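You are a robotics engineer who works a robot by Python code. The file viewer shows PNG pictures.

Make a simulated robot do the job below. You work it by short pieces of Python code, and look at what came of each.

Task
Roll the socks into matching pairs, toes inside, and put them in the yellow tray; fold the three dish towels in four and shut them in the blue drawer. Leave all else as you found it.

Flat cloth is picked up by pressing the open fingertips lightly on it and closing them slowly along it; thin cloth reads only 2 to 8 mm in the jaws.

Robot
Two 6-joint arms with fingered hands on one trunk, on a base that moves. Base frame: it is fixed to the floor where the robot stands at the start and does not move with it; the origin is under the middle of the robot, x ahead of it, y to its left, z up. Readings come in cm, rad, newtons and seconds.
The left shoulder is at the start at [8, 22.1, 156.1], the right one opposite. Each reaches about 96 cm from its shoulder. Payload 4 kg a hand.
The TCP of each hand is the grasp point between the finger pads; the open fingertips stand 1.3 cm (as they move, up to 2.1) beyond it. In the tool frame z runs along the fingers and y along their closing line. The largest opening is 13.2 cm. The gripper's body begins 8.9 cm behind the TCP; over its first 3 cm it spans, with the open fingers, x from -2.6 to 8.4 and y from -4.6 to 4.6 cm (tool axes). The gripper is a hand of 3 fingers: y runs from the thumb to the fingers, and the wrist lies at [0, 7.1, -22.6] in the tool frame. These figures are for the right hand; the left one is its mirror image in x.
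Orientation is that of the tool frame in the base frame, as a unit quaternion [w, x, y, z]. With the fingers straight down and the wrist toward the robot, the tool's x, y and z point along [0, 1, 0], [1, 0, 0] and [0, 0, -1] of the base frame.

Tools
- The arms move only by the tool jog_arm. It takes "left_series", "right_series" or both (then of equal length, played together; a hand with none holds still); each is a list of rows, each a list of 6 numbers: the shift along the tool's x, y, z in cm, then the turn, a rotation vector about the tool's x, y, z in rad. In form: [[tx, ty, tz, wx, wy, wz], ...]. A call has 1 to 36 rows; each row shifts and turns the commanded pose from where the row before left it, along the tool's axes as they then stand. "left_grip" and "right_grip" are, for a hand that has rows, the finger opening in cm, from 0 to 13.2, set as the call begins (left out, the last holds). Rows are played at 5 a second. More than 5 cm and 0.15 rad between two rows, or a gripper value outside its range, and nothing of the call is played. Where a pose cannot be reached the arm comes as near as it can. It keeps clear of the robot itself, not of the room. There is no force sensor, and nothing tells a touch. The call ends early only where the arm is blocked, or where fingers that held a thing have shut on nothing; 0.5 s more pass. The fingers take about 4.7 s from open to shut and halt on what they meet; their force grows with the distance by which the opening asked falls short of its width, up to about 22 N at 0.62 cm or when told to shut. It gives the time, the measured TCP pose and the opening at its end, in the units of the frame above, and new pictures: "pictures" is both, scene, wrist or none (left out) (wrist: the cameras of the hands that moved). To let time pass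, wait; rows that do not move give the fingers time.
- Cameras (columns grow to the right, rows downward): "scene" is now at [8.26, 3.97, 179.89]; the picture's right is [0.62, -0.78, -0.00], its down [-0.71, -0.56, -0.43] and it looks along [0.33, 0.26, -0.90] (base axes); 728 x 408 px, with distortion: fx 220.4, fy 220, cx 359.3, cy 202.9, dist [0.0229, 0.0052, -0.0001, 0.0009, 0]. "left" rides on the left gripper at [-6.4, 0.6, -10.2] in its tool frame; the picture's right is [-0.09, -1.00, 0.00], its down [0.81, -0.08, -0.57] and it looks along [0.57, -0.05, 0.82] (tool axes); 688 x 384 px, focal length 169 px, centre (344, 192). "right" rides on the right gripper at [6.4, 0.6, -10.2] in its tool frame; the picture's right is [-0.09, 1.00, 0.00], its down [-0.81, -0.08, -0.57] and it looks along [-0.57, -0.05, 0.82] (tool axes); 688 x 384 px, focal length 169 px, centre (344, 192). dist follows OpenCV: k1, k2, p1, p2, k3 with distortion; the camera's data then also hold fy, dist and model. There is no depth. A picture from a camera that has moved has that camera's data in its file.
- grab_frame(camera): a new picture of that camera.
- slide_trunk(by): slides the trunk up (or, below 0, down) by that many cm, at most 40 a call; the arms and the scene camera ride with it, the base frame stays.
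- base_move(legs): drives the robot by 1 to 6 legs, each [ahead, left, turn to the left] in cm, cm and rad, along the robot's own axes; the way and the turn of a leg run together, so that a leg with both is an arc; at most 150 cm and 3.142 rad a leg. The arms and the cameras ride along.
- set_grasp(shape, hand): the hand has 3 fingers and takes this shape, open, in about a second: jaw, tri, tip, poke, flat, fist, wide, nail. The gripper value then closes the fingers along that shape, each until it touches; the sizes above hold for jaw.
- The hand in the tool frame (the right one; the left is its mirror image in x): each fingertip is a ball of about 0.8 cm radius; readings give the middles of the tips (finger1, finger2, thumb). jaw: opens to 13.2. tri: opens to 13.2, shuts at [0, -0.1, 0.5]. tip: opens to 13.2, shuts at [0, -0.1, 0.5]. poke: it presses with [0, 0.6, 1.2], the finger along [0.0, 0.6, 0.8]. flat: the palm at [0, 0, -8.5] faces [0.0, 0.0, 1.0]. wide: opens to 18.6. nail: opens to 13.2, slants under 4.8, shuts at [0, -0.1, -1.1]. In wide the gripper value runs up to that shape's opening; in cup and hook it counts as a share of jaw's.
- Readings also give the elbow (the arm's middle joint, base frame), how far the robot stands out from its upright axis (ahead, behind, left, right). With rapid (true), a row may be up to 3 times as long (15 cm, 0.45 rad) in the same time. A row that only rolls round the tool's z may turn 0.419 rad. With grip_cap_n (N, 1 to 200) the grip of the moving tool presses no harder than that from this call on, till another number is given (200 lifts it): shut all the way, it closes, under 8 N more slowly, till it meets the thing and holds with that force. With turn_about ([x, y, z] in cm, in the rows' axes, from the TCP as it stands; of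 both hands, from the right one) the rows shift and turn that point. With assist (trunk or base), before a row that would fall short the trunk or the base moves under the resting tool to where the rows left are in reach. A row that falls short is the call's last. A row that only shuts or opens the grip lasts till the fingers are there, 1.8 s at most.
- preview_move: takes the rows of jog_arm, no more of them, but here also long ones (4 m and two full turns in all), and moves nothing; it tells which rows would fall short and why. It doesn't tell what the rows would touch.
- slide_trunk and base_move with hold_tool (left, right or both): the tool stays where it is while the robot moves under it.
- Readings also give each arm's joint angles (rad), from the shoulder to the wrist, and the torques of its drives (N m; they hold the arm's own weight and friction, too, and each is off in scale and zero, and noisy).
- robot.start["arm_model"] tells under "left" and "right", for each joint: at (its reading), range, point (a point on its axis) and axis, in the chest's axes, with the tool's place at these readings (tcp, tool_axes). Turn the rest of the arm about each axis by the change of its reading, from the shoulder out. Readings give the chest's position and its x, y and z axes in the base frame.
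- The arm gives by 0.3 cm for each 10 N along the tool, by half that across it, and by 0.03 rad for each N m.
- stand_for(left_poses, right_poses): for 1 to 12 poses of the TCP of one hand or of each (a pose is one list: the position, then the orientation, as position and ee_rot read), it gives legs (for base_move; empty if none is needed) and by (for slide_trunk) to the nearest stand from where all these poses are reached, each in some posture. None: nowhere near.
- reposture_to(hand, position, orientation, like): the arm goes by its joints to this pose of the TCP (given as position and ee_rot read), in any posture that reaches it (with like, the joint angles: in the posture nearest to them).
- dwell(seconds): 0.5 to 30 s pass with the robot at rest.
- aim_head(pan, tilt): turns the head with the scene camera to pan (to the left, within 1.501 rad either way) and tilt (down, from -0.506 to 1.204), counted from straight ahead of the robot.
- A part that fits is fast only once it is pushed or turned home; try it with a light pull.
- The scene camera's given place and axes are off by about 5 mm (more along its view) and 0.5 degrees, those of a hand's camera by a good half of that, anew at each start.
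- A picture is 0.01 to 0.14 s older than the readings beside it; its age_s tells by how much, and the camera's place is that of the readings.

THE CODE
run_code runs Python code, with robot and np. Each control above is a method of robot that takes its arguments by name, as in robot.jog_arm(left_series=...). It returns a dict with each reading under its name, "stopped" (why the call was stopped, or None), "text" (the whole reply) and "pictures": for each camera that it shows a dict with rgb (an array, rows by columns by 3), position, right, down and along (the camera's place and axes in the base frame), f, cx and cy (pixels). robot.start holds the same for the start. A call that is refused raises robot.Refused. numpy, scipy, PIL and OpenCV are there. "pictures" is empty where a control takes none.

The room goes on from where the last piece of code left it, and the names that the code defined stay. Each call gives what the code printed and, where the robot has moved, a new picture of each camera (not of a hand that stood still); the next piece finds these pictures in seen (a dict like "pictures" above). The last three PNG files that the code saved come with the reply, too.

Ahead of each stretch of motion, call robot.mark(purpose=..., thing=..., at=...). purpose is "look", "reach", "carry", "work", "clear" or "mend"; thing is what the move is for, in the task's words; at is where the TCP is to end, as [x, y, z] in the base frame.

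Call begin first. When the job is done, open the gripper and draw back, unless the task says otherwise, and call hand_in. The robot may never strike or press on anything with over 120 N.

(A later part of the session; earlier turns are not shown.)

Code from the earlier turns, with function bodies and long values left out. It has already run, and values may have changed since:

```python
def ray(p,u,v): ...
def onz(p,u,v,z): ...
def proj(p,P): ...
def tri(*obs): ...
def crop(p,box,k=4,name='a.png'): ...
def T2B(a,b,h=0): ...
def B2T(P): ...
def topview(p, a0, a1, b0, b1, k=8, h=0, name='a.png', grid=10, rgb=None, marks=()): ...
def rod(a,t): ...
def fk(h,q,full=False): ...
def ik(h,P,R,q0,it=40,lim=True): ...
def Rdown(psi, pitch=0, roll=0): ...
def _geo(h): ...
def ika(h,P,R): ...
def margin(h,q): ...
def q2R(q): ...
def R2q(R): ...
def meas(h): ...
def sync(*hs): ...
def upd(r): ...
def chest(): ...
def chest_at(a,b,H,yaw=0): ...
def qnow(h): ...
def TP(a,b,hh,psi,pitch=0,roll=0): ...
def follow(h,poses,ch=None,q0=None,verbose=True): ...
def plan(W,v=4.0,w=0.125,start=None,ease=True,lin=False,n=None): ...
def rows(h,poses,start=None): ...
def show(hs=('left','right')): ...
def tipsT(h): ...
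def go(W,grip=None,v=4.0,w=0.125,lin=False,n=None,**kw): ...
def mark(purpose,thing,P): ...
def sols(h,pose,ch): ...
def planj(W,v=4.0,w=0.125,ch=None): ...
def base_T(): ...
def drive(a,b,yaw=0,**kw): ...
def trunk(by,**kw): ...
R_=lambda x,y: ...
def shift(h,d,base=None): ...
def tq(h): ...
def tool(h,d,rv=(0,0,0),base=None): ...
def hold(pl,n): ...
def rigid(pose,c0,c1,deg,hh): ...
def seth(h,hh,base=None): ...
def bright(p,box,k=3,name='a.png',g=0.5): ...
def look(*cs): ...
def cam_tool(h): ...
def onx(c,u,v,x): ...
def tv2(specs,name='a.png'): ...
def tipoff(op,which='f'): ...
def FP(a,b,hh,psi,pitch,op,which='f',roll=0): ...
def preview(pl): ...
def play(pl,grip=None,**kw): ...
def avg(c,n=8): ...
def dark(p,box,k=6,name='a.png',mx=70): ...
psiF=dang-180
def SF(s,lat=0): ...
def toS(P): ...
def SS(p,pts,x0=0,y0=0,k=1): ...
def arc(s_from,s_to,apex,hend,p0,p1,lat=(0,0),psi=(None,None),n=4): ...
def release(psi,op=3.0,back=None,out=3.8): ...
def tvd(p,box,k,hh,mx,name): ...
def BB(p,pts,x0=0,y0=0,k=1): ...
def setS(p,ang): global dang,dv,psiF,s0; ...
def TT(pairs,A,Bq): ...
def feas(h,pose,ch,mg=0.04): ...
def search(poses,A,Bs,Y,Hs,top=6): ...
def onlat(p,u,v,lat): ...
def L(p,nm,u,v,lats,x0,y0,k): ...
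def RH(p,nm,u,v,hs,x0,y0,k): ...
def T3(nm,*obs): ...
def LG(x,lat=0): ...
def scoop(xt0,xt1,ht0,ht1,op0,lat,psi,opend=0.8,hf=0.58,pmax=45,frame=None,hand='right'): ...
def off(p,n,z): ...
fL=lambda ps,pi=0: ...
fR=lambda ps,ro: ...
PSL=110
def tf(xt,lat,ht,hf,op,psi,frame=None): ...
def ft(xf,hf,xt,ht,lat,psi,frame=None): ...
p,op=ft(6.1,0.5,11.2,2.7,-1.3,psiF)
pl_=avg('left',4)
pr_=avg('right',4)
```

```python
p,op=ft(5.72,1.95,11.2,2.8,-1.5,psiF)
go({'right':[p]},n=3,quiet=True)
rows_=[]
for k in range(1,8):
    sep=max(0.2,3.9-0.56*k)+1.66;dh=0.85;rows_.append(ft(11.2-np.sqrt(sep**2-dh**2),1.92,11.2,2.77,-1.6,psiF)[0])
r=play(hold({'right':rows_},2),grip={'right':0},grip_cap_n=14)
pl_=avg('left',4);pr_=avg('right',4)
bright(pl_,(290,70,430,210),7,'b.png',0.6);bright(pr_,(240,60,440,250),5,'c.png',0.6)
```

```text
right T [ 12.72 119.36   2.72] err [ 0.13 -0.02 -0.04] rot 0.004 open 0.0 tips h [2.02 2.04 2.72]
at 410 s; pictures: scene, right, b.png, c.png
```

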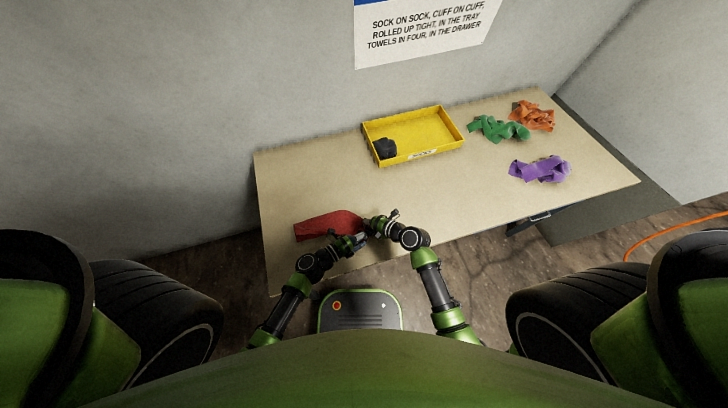

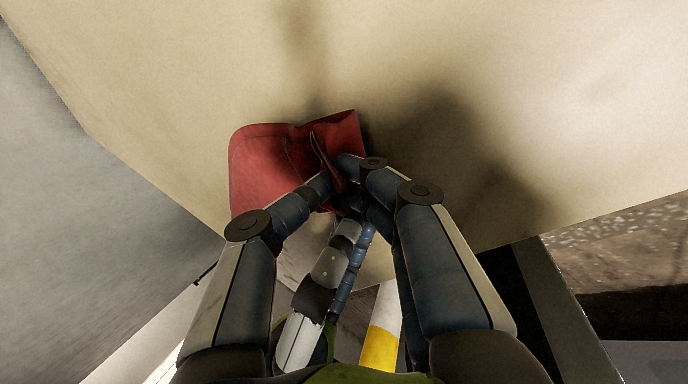

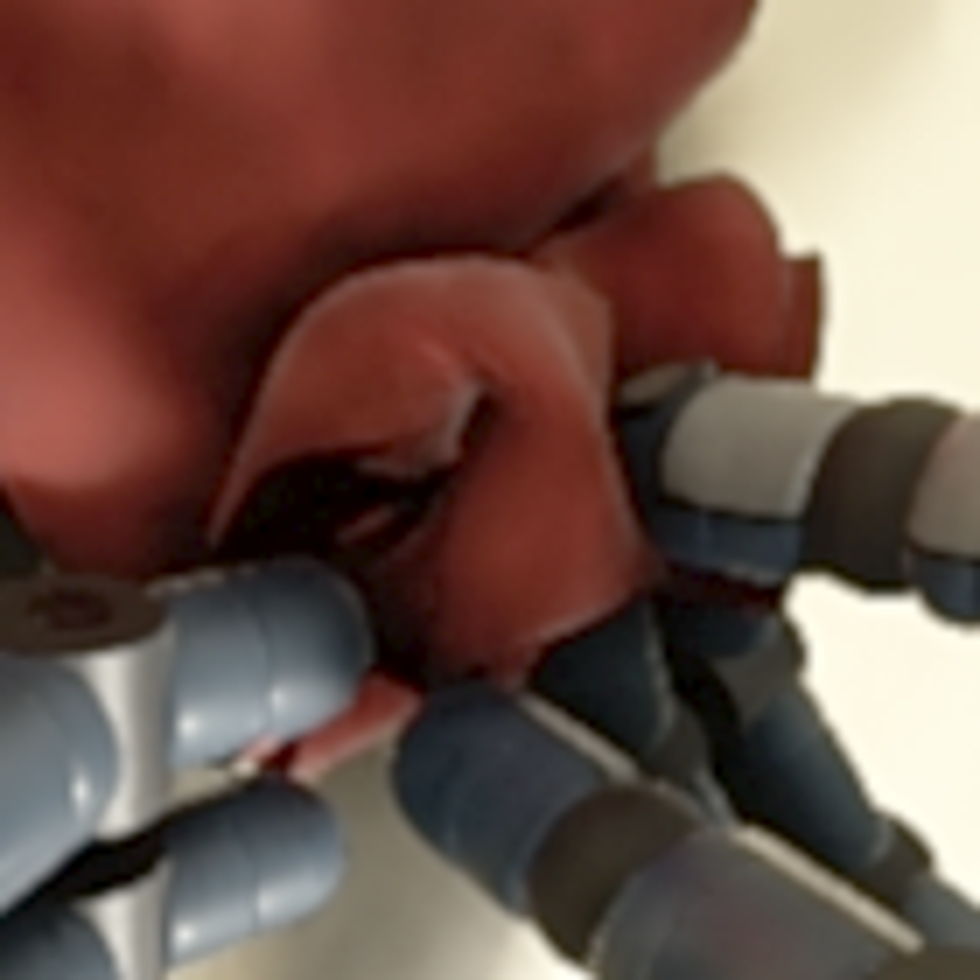

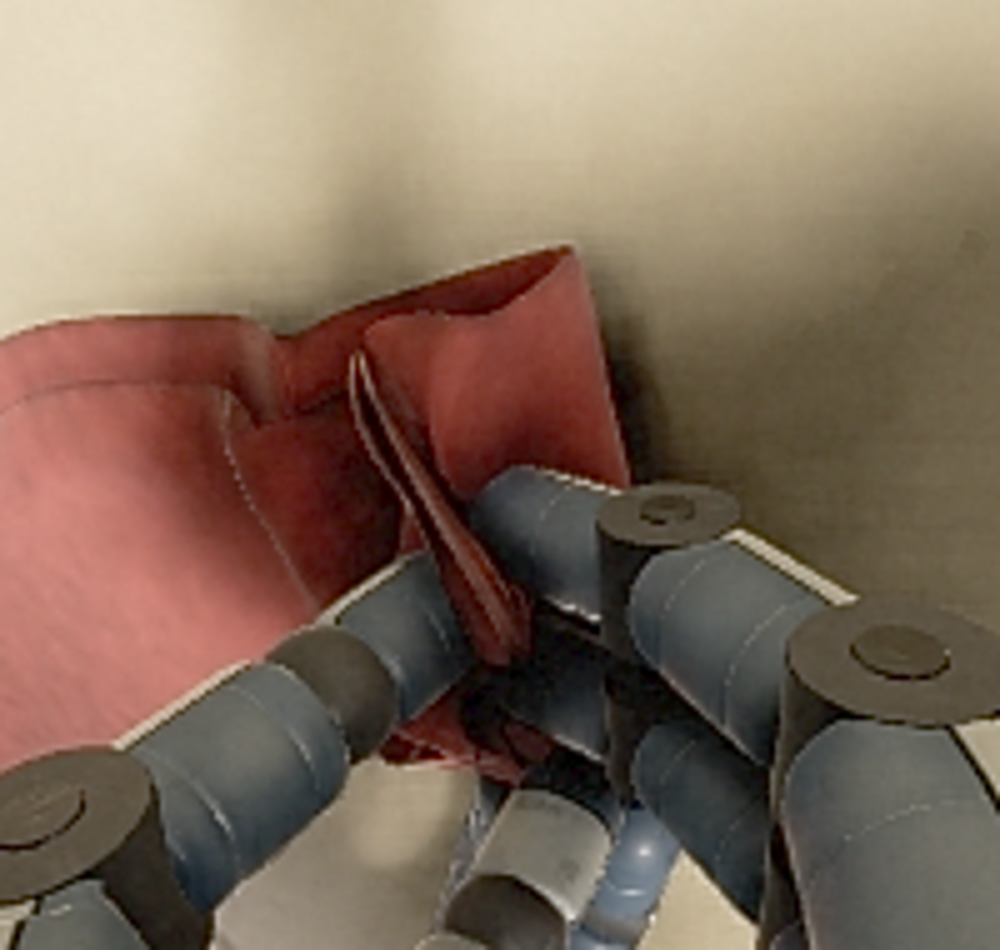

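```python
go({'left':[FP(*SF(10.0,3.8),3.3,PSL,46,0.3),FP(*SF(9.6,7.0),5.2,PSL,46,0.3)]},v=[1.2,1.6],quiet=True)
r=go({'right':[TP(*SF(8.6,-1.3),4.6,psiF,27),TP(*SF(5.4,-0.8),4.6,psiF-2,32),TP(*SF(2.9,-0.5),3.3,psiF-3,36)]},v=1.2)
pl_=avg('left',4);pr_=avg('right',4)
bright(pl_,(270,30,450,230),5,'b.png',0.6);bright(pr_,(220,60,440,250),5,'c.png',0.6)
```

```text
right T [  6.18 116.1    3.3 ] err [0.1  0.08 0.  ] rot 0.003 open 0.0 tips h [2.69 2.62 3.54]
at 414 s; pictures: scene, right, left, b.png, c.png
```

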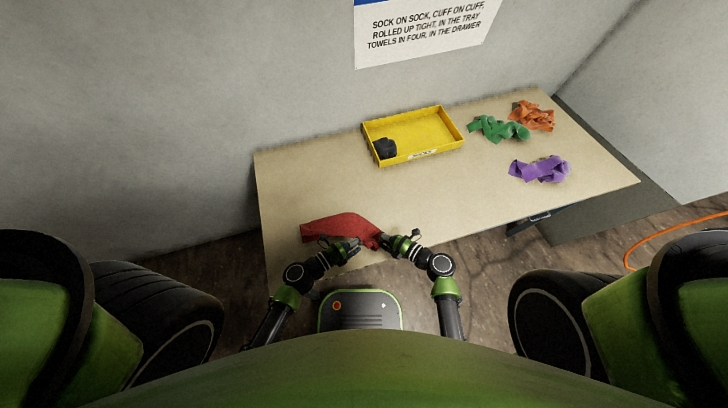

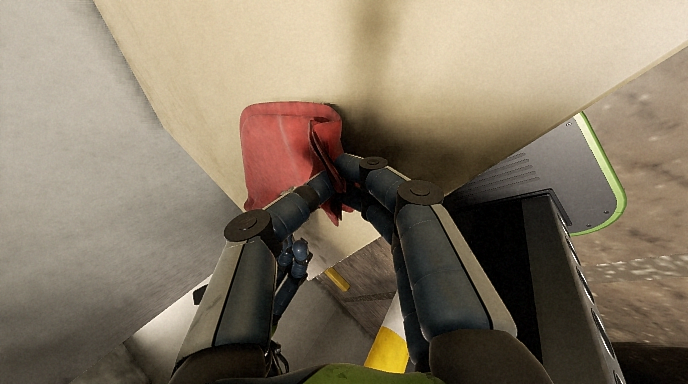

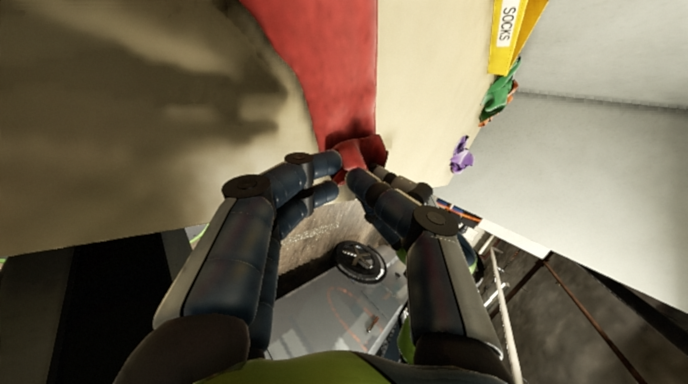

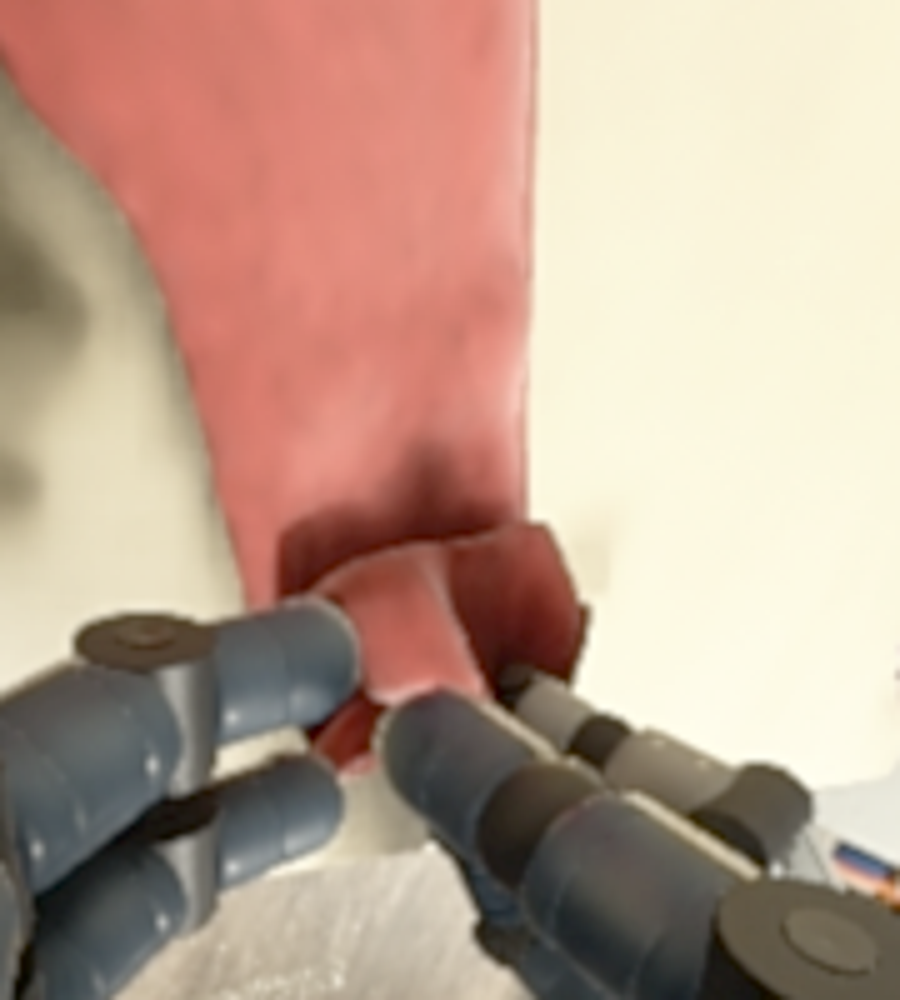

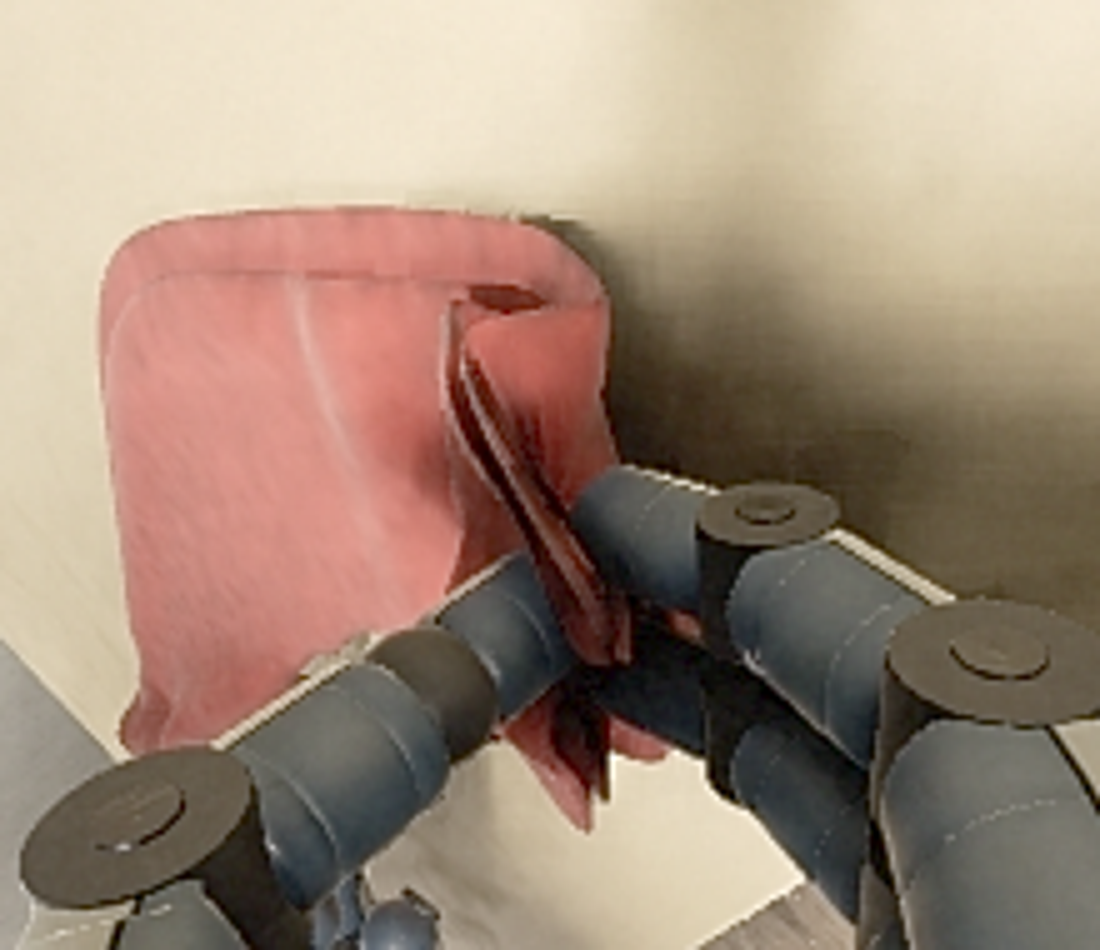

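```python
mark('work','red socks',FP(*SF(6.3,-.8),1.9,psiF,-54,0,'t'))
r=go({'right':[TP(*SF(4.0,-0.6),6.2,psiF-2,14),TP(*SF(6.0,-0.7),8.3,psiF,-18),TP(*SF(7.2,-0.7),8.2,psiF,-42)]},v=1.2,w=0.12)
pl_=avg('left',4);pr_=avg('right',4)
bright(pl_,(270,30,450,230),5,'b.png',0.6);bright(pr_,(220,60,440,250),5,'c.png',0.6)
```

```text
right T [  9.83 118.44   8.14] err [ 0.15  0.06 -0.06] rot 0.002 open 0.0 tips h [7.93 7.96 7.15]
at 421 s; pictures: scene, right, b.png, c.png
```

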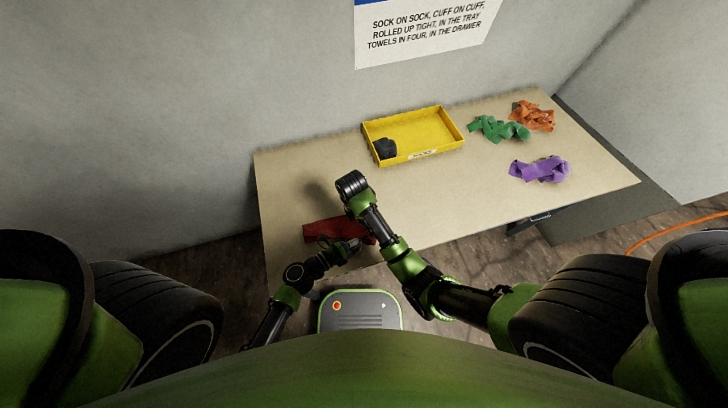

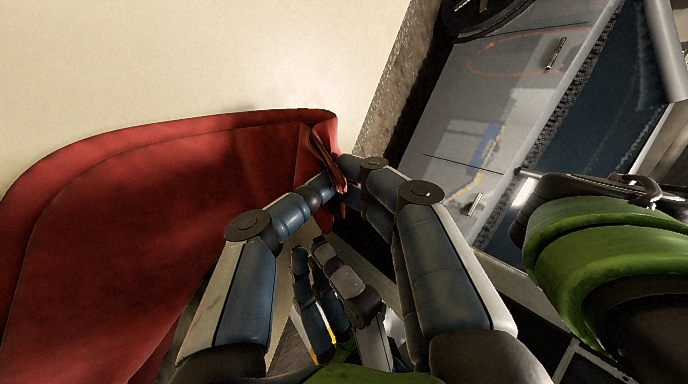

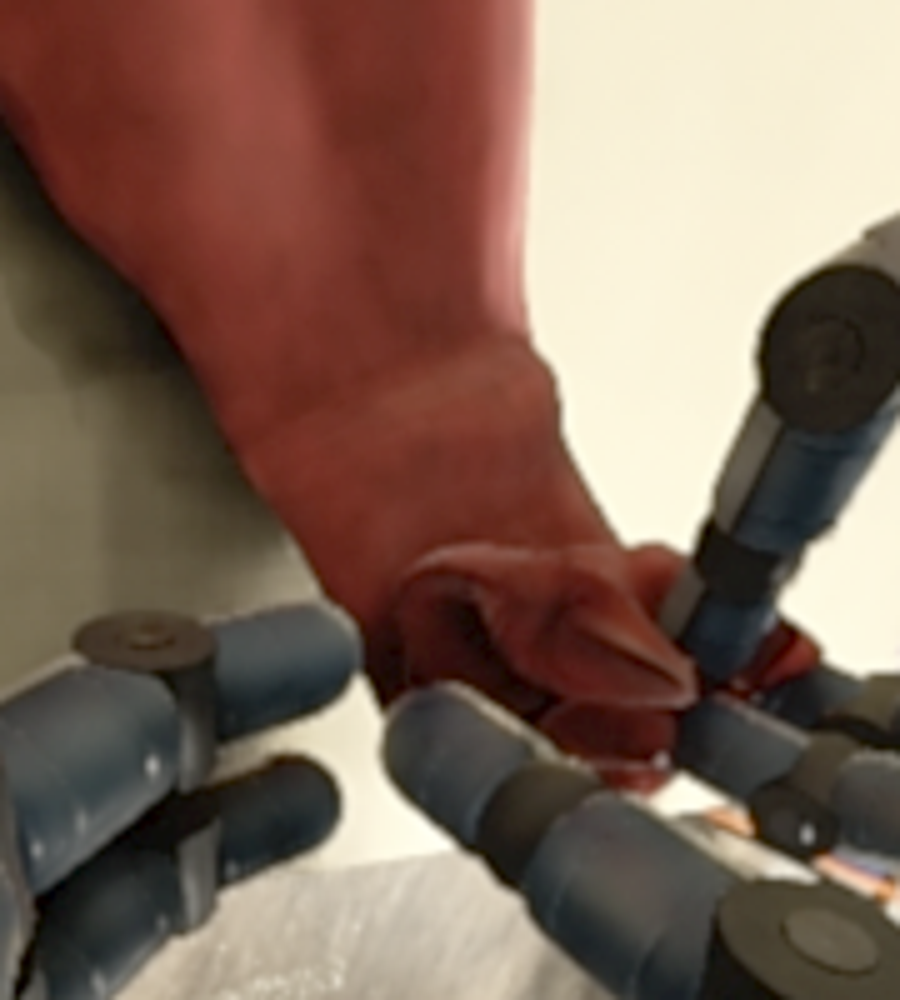

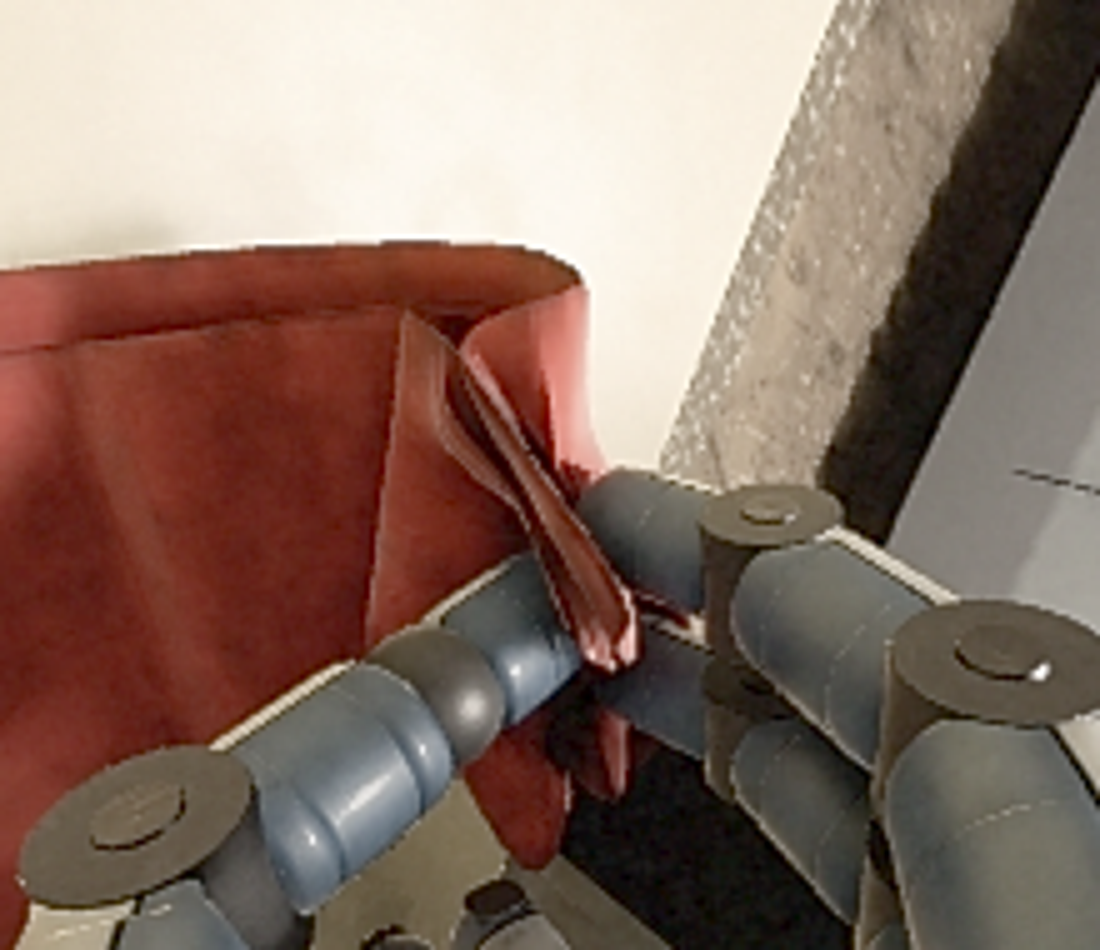

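```python
r=go({'right':[TP(*SF(9.3,-0.9),6.3,psiF,-53),TP(*SF(10.4,-1.0),4.2,psiF,-57)]},v=1.0,w=0.12)
pl_=avg('left',4);pr_=avg('right',4)
bright(pl_,(270,30,450,230),5,'b.png',0.6);bright(pr_,(220,60,440,250),5,'c.png',0.6)
```

```text
right T [ 12.57 120.09   4.18] err [ 0.12  0.08 -0.02] rot 0.004 open 0.0 tips h [4.25 4.18 3.1 ]
at 423 s; pictures: scene, right, b.png, c.png
```

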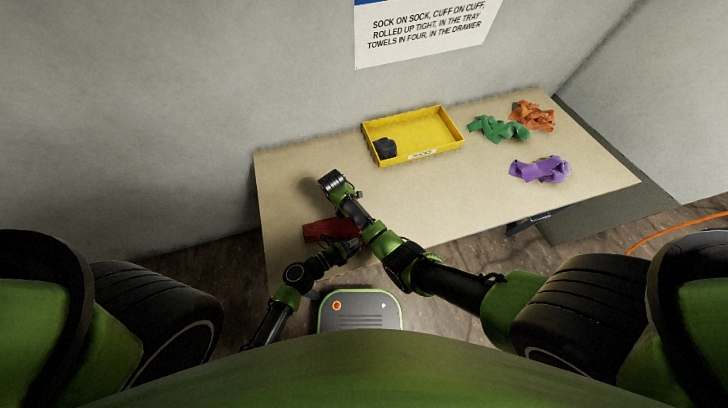

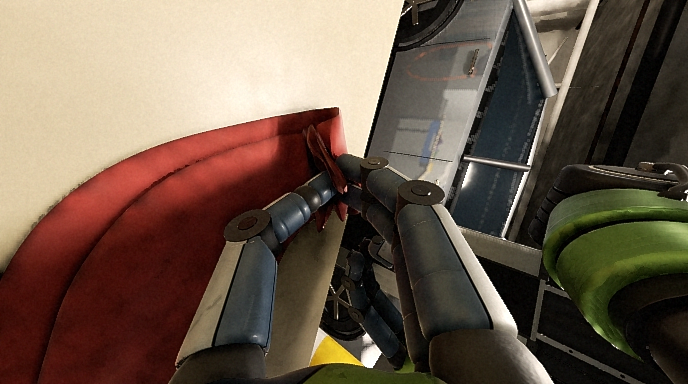

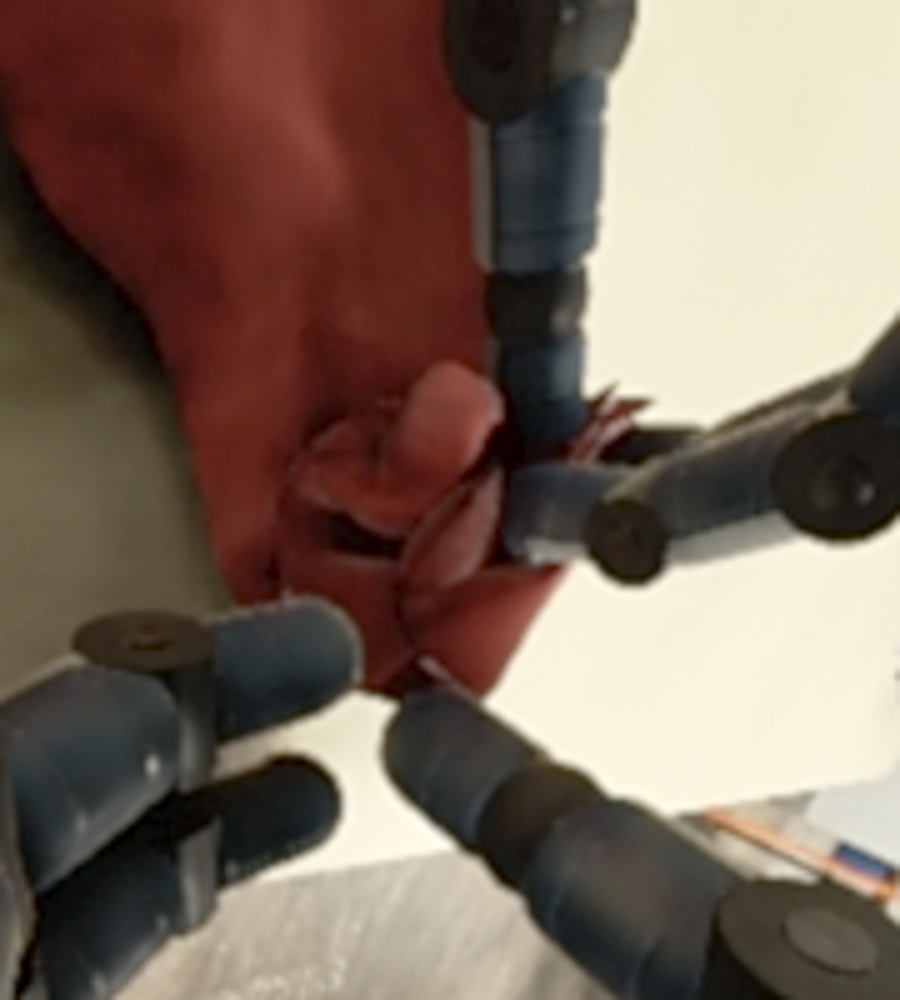

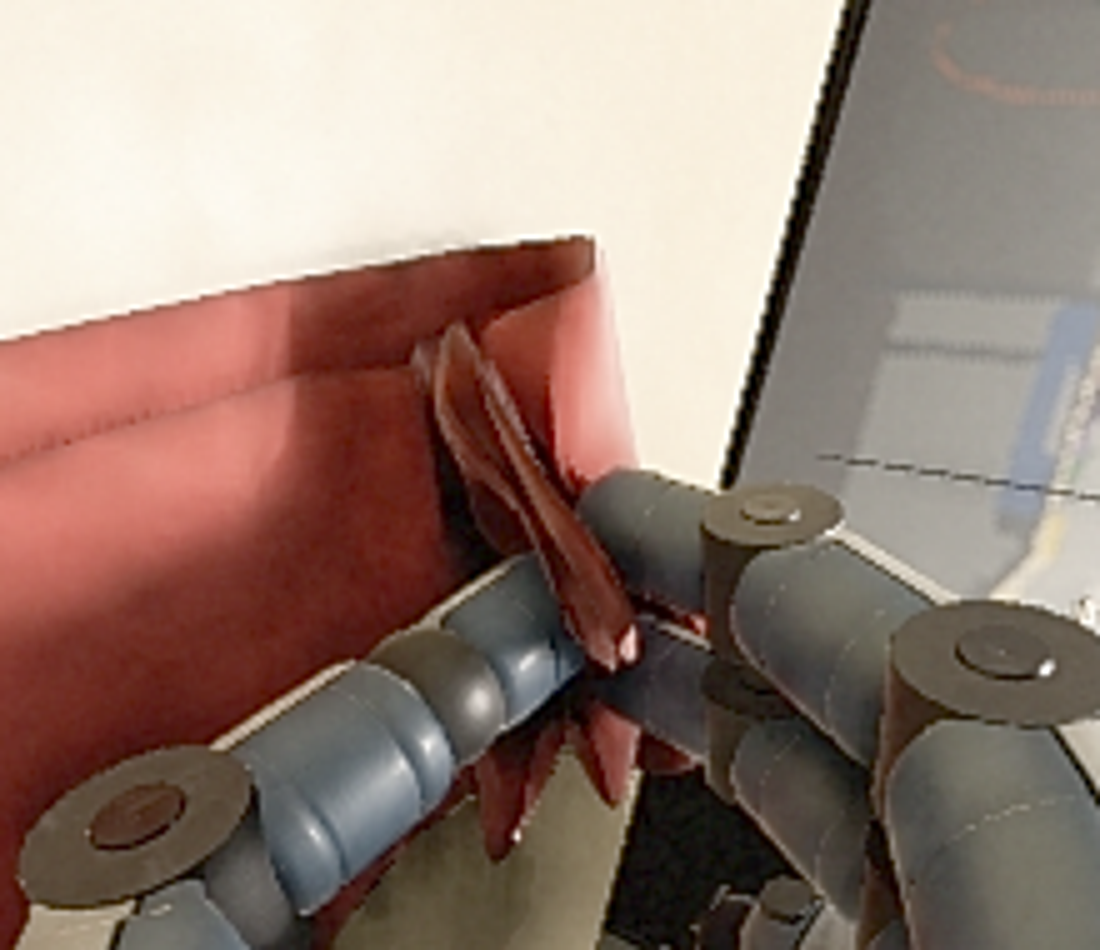

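```python
pl_=avg('left',8);pr_=avg('right',8)
bright(pl_,(315,90,415,180),11,'b.png',0.5);bright(pr_,(300,140,390,235),11,'c.png',0.45)
for nm,u,v in [('tent top',565,570),('tent rear',490,693),('tent near',412,612),('rear near',395,692),('top layer near',285,580),('ridge near',300,470),('A in tip',470,380),('B in tip',410,590)]:
    L(pl_,nm,u,v,(-5,-3,-1,1,2,3.5),270,30,5)
for nm,u,v in [('far fold',593,237),('far fold2',597,275),('tent',635,465),('tent2',555,400),('near',690,770),('B in tip',612,803),('A in tip',500,858)]:
    RH(pr_,nm,u,v,(0.5,1.5,2.5,3.5,4.5),220,60,5)
print([np.r_[toS(T2B(*t)),t[2]].round(1) for t in tipsT('right')])
```

```text
tent top [array([ 5.3, -5. ,  1.5]), array([ 6.8, -3. ,  2.8]), array([ 8.2, -1. ,  4.1]), array([9.7, 1. , 5.4]), array([10.4,  2. ,  6. ]), array([11.5,  3.5,  7. ])]
tent rear [array([-0.1, -5. , -1.1]), array([ 1.9, -3. ,  0.5]), array([ 4. , -1. ,  2.1]), array([6.1, 1. , 3.7]), array([7.1, 2. , 4.5]), array([8.7, 3.5, 5.7])]
tent near [array([ 1.7, -5. , -4.4]), array([ 3.6, -3. , -2.4]), array([ 5.5, -1. , -0.4]), array([7.3, 1. , 1.6]), array([8.2, 2. , 2.5]), array([9.6, 3.5, 4. ])]
rear near [array([-2.3, -5. , -5.6]), array([ 0. , -3. , -3.5]), array([ 2.4, -1. , -1.4]), array([4.7, 1. , 0.8]), array([5.9, 2. , 1.8]), array([7.6, 3.5, 3.4])]
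top layer near [array([  0.6,  -5. , -11.1]), array([ 2.6, -3. , -8.4]), array([ 4.6, -1. , -5.6]), array([ 6.6,  1. , -2.9]), array([ 7.6,  2. , -1.5]), array([9.1, 3.5, 0.6])]
ridge near [array([ 5.5, -5. , -9.1]), array([ 6.9, -3. , -6.6]), array([ 8.3, -1. , -4. ]), array([ 9.7,  1. , -1.5]), array([10.5,  2. , -0.3]), array([11.5,  3.5,  1.6])]
A in tip [array([ 9.6, -5. , -1.7]), array([10.6, -3. , -0. ]), array([11.5, -1. ,  1.6]), array([12.5,  1. ,  3.3]), array([12.9,  2. ,  4.1]), array([13.6,  3.5,  5.4])]
B in tip [array([ 2.6, -5. , -4.4]), array([ 4.3, -3. , -2.4]), array([ 6.1, -1. , -0.4]), array([7.9, 1. , 1.5]), array([8.7, 2. , 2.5]), array([10.1,  3.5,  4. ])]
far fold [array([ 5.1, -4.9,  0.5]), array([ 6.5, -5.2,  1.5]), array([ 7.9, -5.5,  2.5]), array([ 9.3, -5.7,  3.5]), array([10.7, -6. ,  4.5])]
far fold2 [array([ 5.1, -4.3,  0.5]), array([ 6.5, -4.6,  1.5]), array([ 7.9, -5. ,  2.5]), array([ 9.3, -5.3,  3.5]), array([10.7, -5.6,  4.5])]
tent [array([ 4.4, -0.3,  0.5]), array([ 5.9, -1.1,  1.5]), array([ 7.3, -1.8,  2.5]), array([ 8.8, -2.5,  3.5]), array([10.3, -3.3,  4.5])]
tent2 [array([ 6.8, -2.5,  0.5]), array([ 8. , -3. ,  1.5]), array([ 9.2, -3.6,  2.5]), array([10.5, -4.1,  3.5]), array([11.7, -4.6,  4.5])]
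near [array([2.8, 9.9, 0.5]), array([4.5, 8.1, 1.5]), array([6.1, 6.3, 2.5]), array([7.7, 4.5, 3.5]), array([9.4, 2.8, 4.5])]
B in tip [array([6.7, 7.8, 0.5]), array([7.9, 6.3, 1.5]), array([9.2, 4.7, 2.5]), array([10.4,  3.1,  3.5]), array([11.6,  1.5,  4.5])]
A in tip [array([10.7,  5.9,  0.5]), array([11.5,  4.6,  1.5]), array([12.3,  3.2,  2.5]), array([13.1,  1.8,  3.5]), array([14. ,  0.4,  4.5])]
[array([ 9.7, -2.1,  4.3]), array([9.9, 0.3, 4.2]), array([10.7, -1.1,  3.1])]
at 423 s; pictures: b.png, c.png
```

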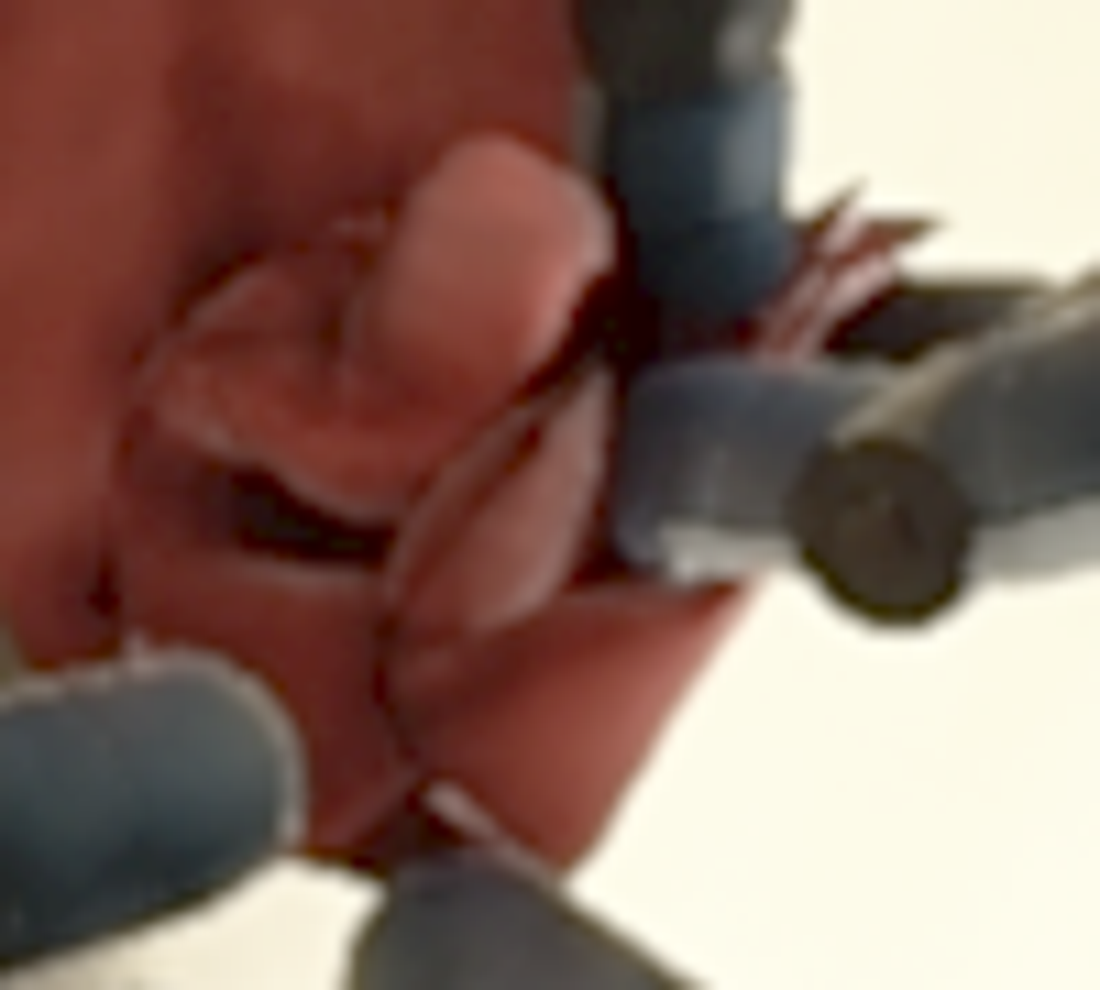

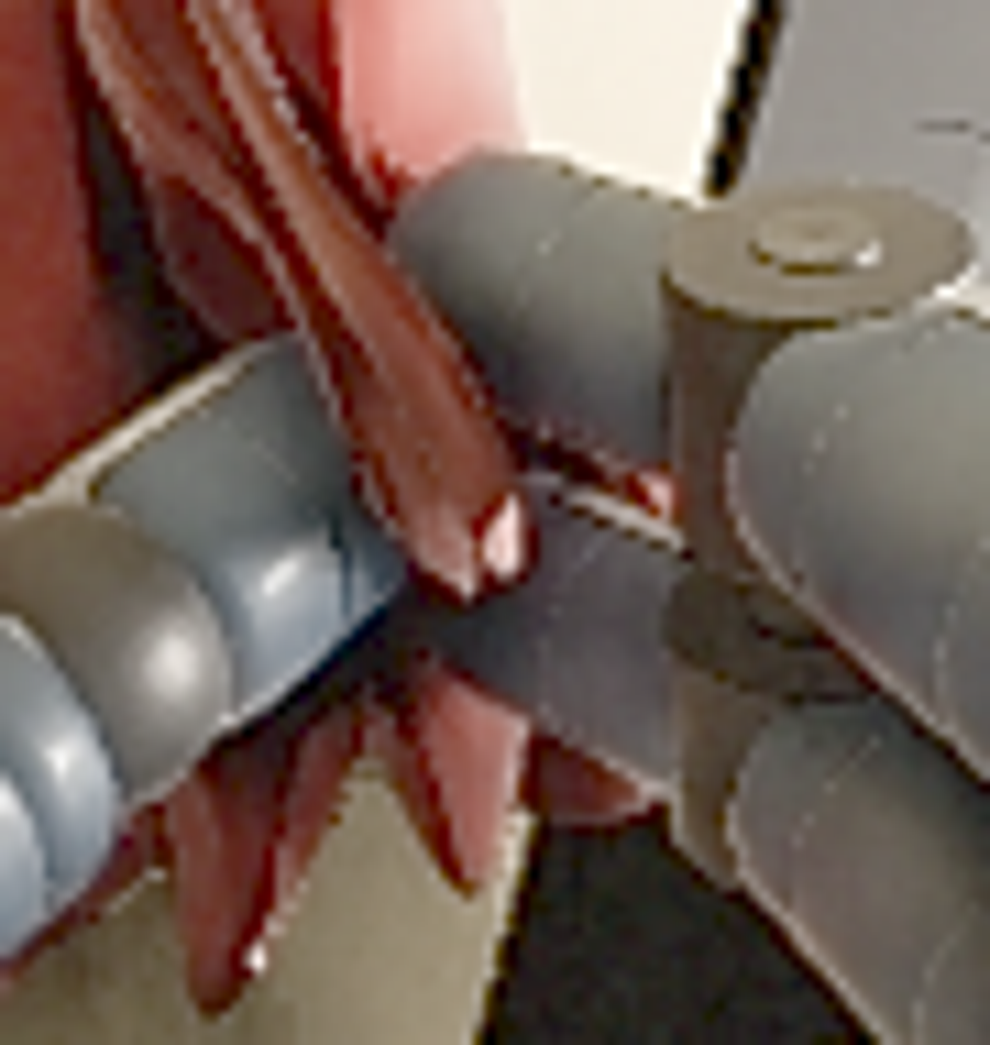

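```python
r=go({'right':[TP(*SF(11.1,-1.2),2.95,psiF,-55)],'left':[FP(*SF(8.6,4.9),4.6,PSL,46,0.3)]},v=0.8)
pl_=avg('left',4);pr_=avg('right',4)
bright(pl_,(290,80,420,210),8,'b.png',0.55);bright(pr_,(220,60,440,250),5,'c.png',0.6)
print([np.r_[toS(T2B(*t)),t[2]].round(1) for t in tipsT('right')],[np.r_[toS(T2B(*t)),t[2]].round(1) for t in tipsT('left')])
```

```text
right T [ 13.28 120.37   2.89] err [ 0.16  0.1  -0.06] rot 0.003 open 0.0 tips h [2.94 2.87 1.82]
left T [  7.72 123.47   5.52] err [ 0.1  -0.   -0.11] rot 0.003 open 0.26 tips h [4.46 4.45 6.01]
[array([10.4, -2.3,  2.9]), array([10.6,  0.1,  2.9]), array([11.5, -1.3,  1.8])] [array([9.9, 4.6, 4.5]), array([7.6, 5.2, 4.4]), array([8.4, 3.6, 6. ])]
at 425 s; pictures: scene, right, left, b.png, c.png
```

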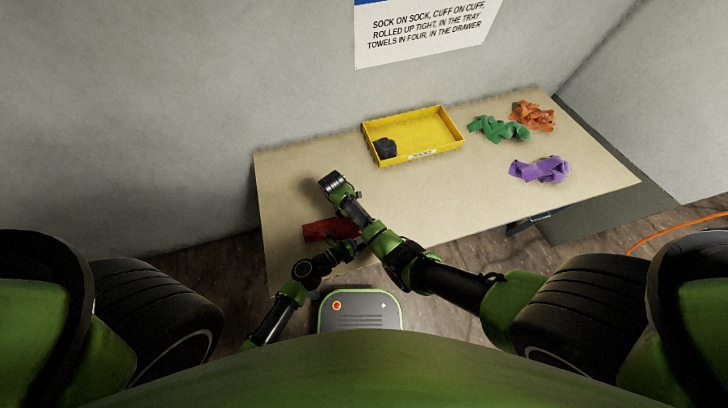

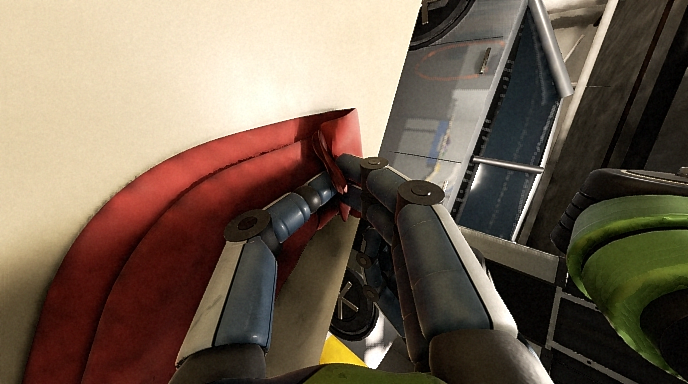

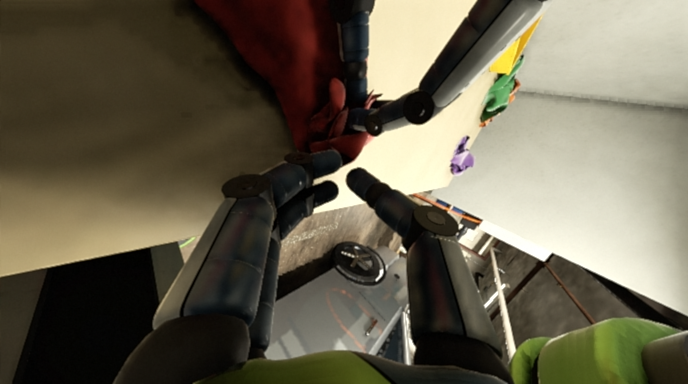

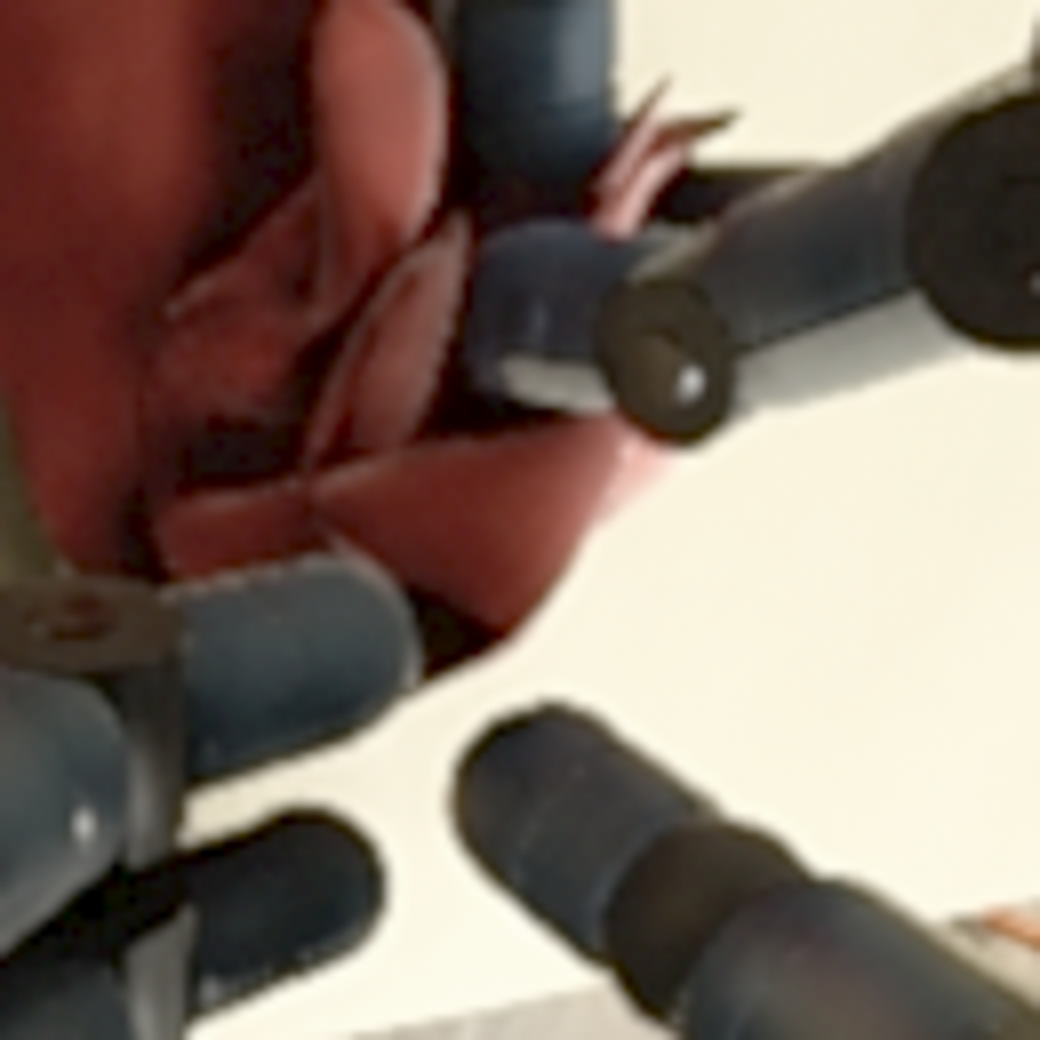

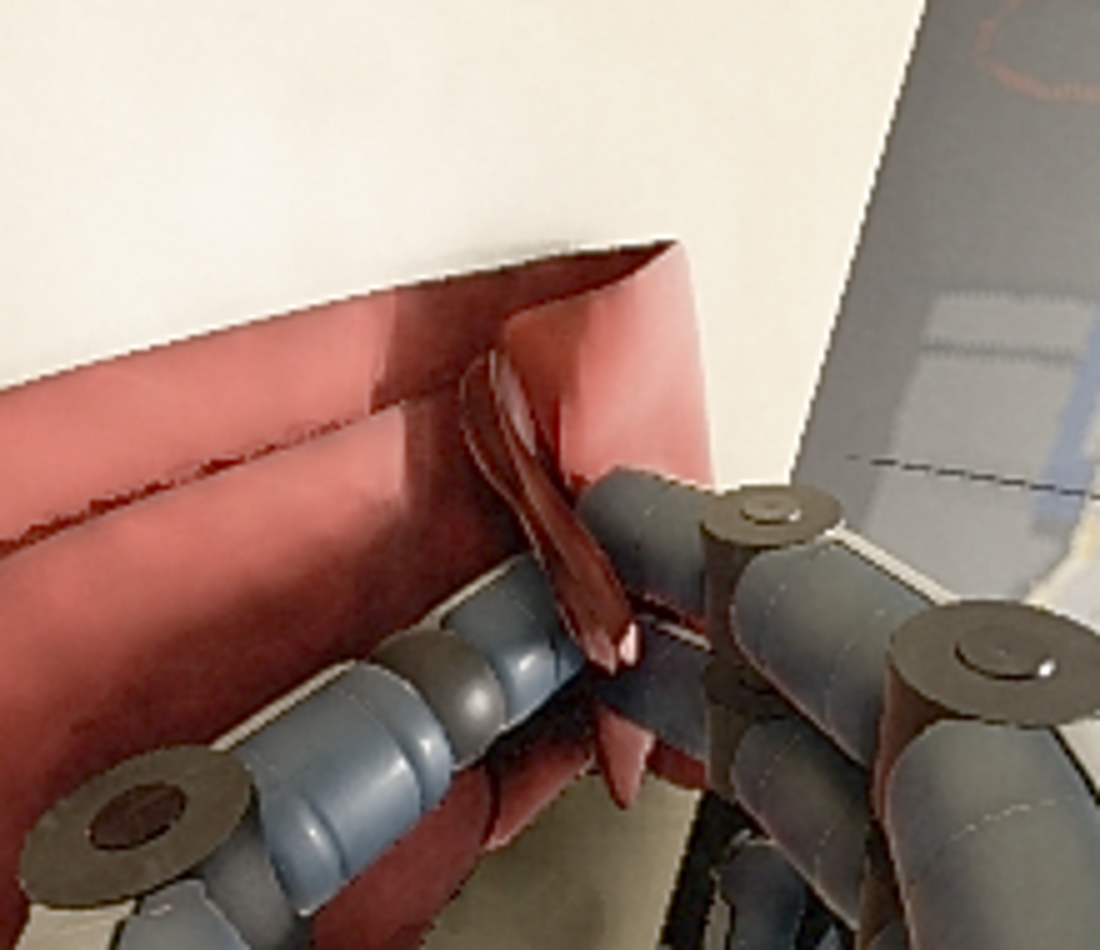

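```python
for nm,u,v in [('top near',158,512),('rim',330,540),('rear top',510,638),('rear',425,680),('B tip',305,490),('edge',45,540),('ridge',145,360)]:
    L(pl_,nm,u,v,(0,1,2,3,3.6),290,80,8)
for nm,u,v in [('far fold',680,242),('R',712,480)]:
    RH(pr_,nm,u,v,(0.5,1.5,2.5),220,60,5)
```

```text
top near [array([ 5.7, -0. , -5.5]), array([ 6.8,  1. , -3.8]), array([ 7.9,  2. , -2.1]), array([ 8.9,  3. , -0.3]), array([9.6, 3.6, 0.7])]
rim [array([ 6.7, -0. , -1.2]), array([7.7, 1. , 0.1]), array([8.7, 2. , 1.5]), array([9.7, 3. , 2.8]), array([10.3,  3.6,  3.5])]
rear top [array([ 6.5, -0. ,  2.2]), array([7.5, 1. , 3.2]), array([8.5, 2. , 4.1]), array([9.5, 3. , 5.1]), array([10.1,  3.6,  5.7])]
rear [array([ 5. , -0. ,  0.4]), array([6.2, 1. , 1.6]), array([7.3, 2. , 2.7]), array([8.5, 3. , 3.9]), array([9.2, 3.6, 4.6])]
B tip [array([ 7.4, -0. , -1.5]), array([ 8.3,  1. , -0.2]), array([9.2, 2. , 1.2]), array([10.2,  3. ,  2.5]), array([10.7,  3.6,  3.3])]
edge [array([  3.6,  -0. , -10. ]), array([ 4.9,  1. , -7.8]), array([ 6.2,  2. , -5.6]), array([ 7.5,  3. , -3.5]), array([ 8.2,  3.6, -2.1])]
ridge [array([ 8.4, -0. , -4.7]), array([ 9.2,  1. , -3.1]), array([10.1,  2. , -1.4]), array([10.9,  3. ,  0.2]), array([11.4,  3.6,  1.2])]
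far fold [array([ 5.4, -5. ,  0.5]), array([ 7. , -5.3,  1.5]), array([ 8.6, -5.6,  2.5])]
R [array([ 4.6, -0.2,  0.5]), array([ 6.3, -1. ,  1.5]), array([ 7.9, -1.9,  2.5])]
at 425 s; pictures: none, as the robot has not moved
```

```python
go({'left':[FP(*SF(8.2,3.6),3.0,PSL,46,0.3),FP(*SF(8.2,3.1),1.2,PSL,46,0.3)]},v=0.8,quiet=True)
rows_=[]
for k,(xf,hf,ht) in enumerate([(10.5,2.9,1.7),(10.6,2.8,1.65),(10.7,2.7,1.6),(10.9,2.6,1.6),(11.1,2.5,1.6),(11.4,2.4,1.6),(11.8,2.3,1.7),(12.3,2.1,1.8),(12.7,1.9,1.9)]):
    sep=min(3.2,0.45*(k+1))+1.66;rows_.append(ft(xf,hf,xf+np.sqrt(sep**2-(hf-ht)**2),ht,-1.3,psiF)[0])
pl=plan({'right':rows_},v=1.0,w=0.14);print(len(pl['right']))
r=play(pl,grip={'right':3.2})
pl_=avg('left',4);pr_=avg('right',4)
bright(pl_,(290,60,430,210),7,'b.png',0.55);bright(pr_,(220,60,440,250),5,'c.png',0.6)
print([np.r_[toS(T2B(*t)),t[2]].round(1) for t in tipsT('right')])
```

```text
9
right T [ 16.5  122.59   2.39] err [0.09 0.06 0.01] rot 0.004 open 3.35 tips h [1.91 1.92 1.9 ]
[array([12.9, -2.4,  1.9]), array([12.8, -0.1,  1.9]), array([17.7, -1.3,  1.9])]
at 429 s; pictures: scene, right, left, b.png, c.png
```

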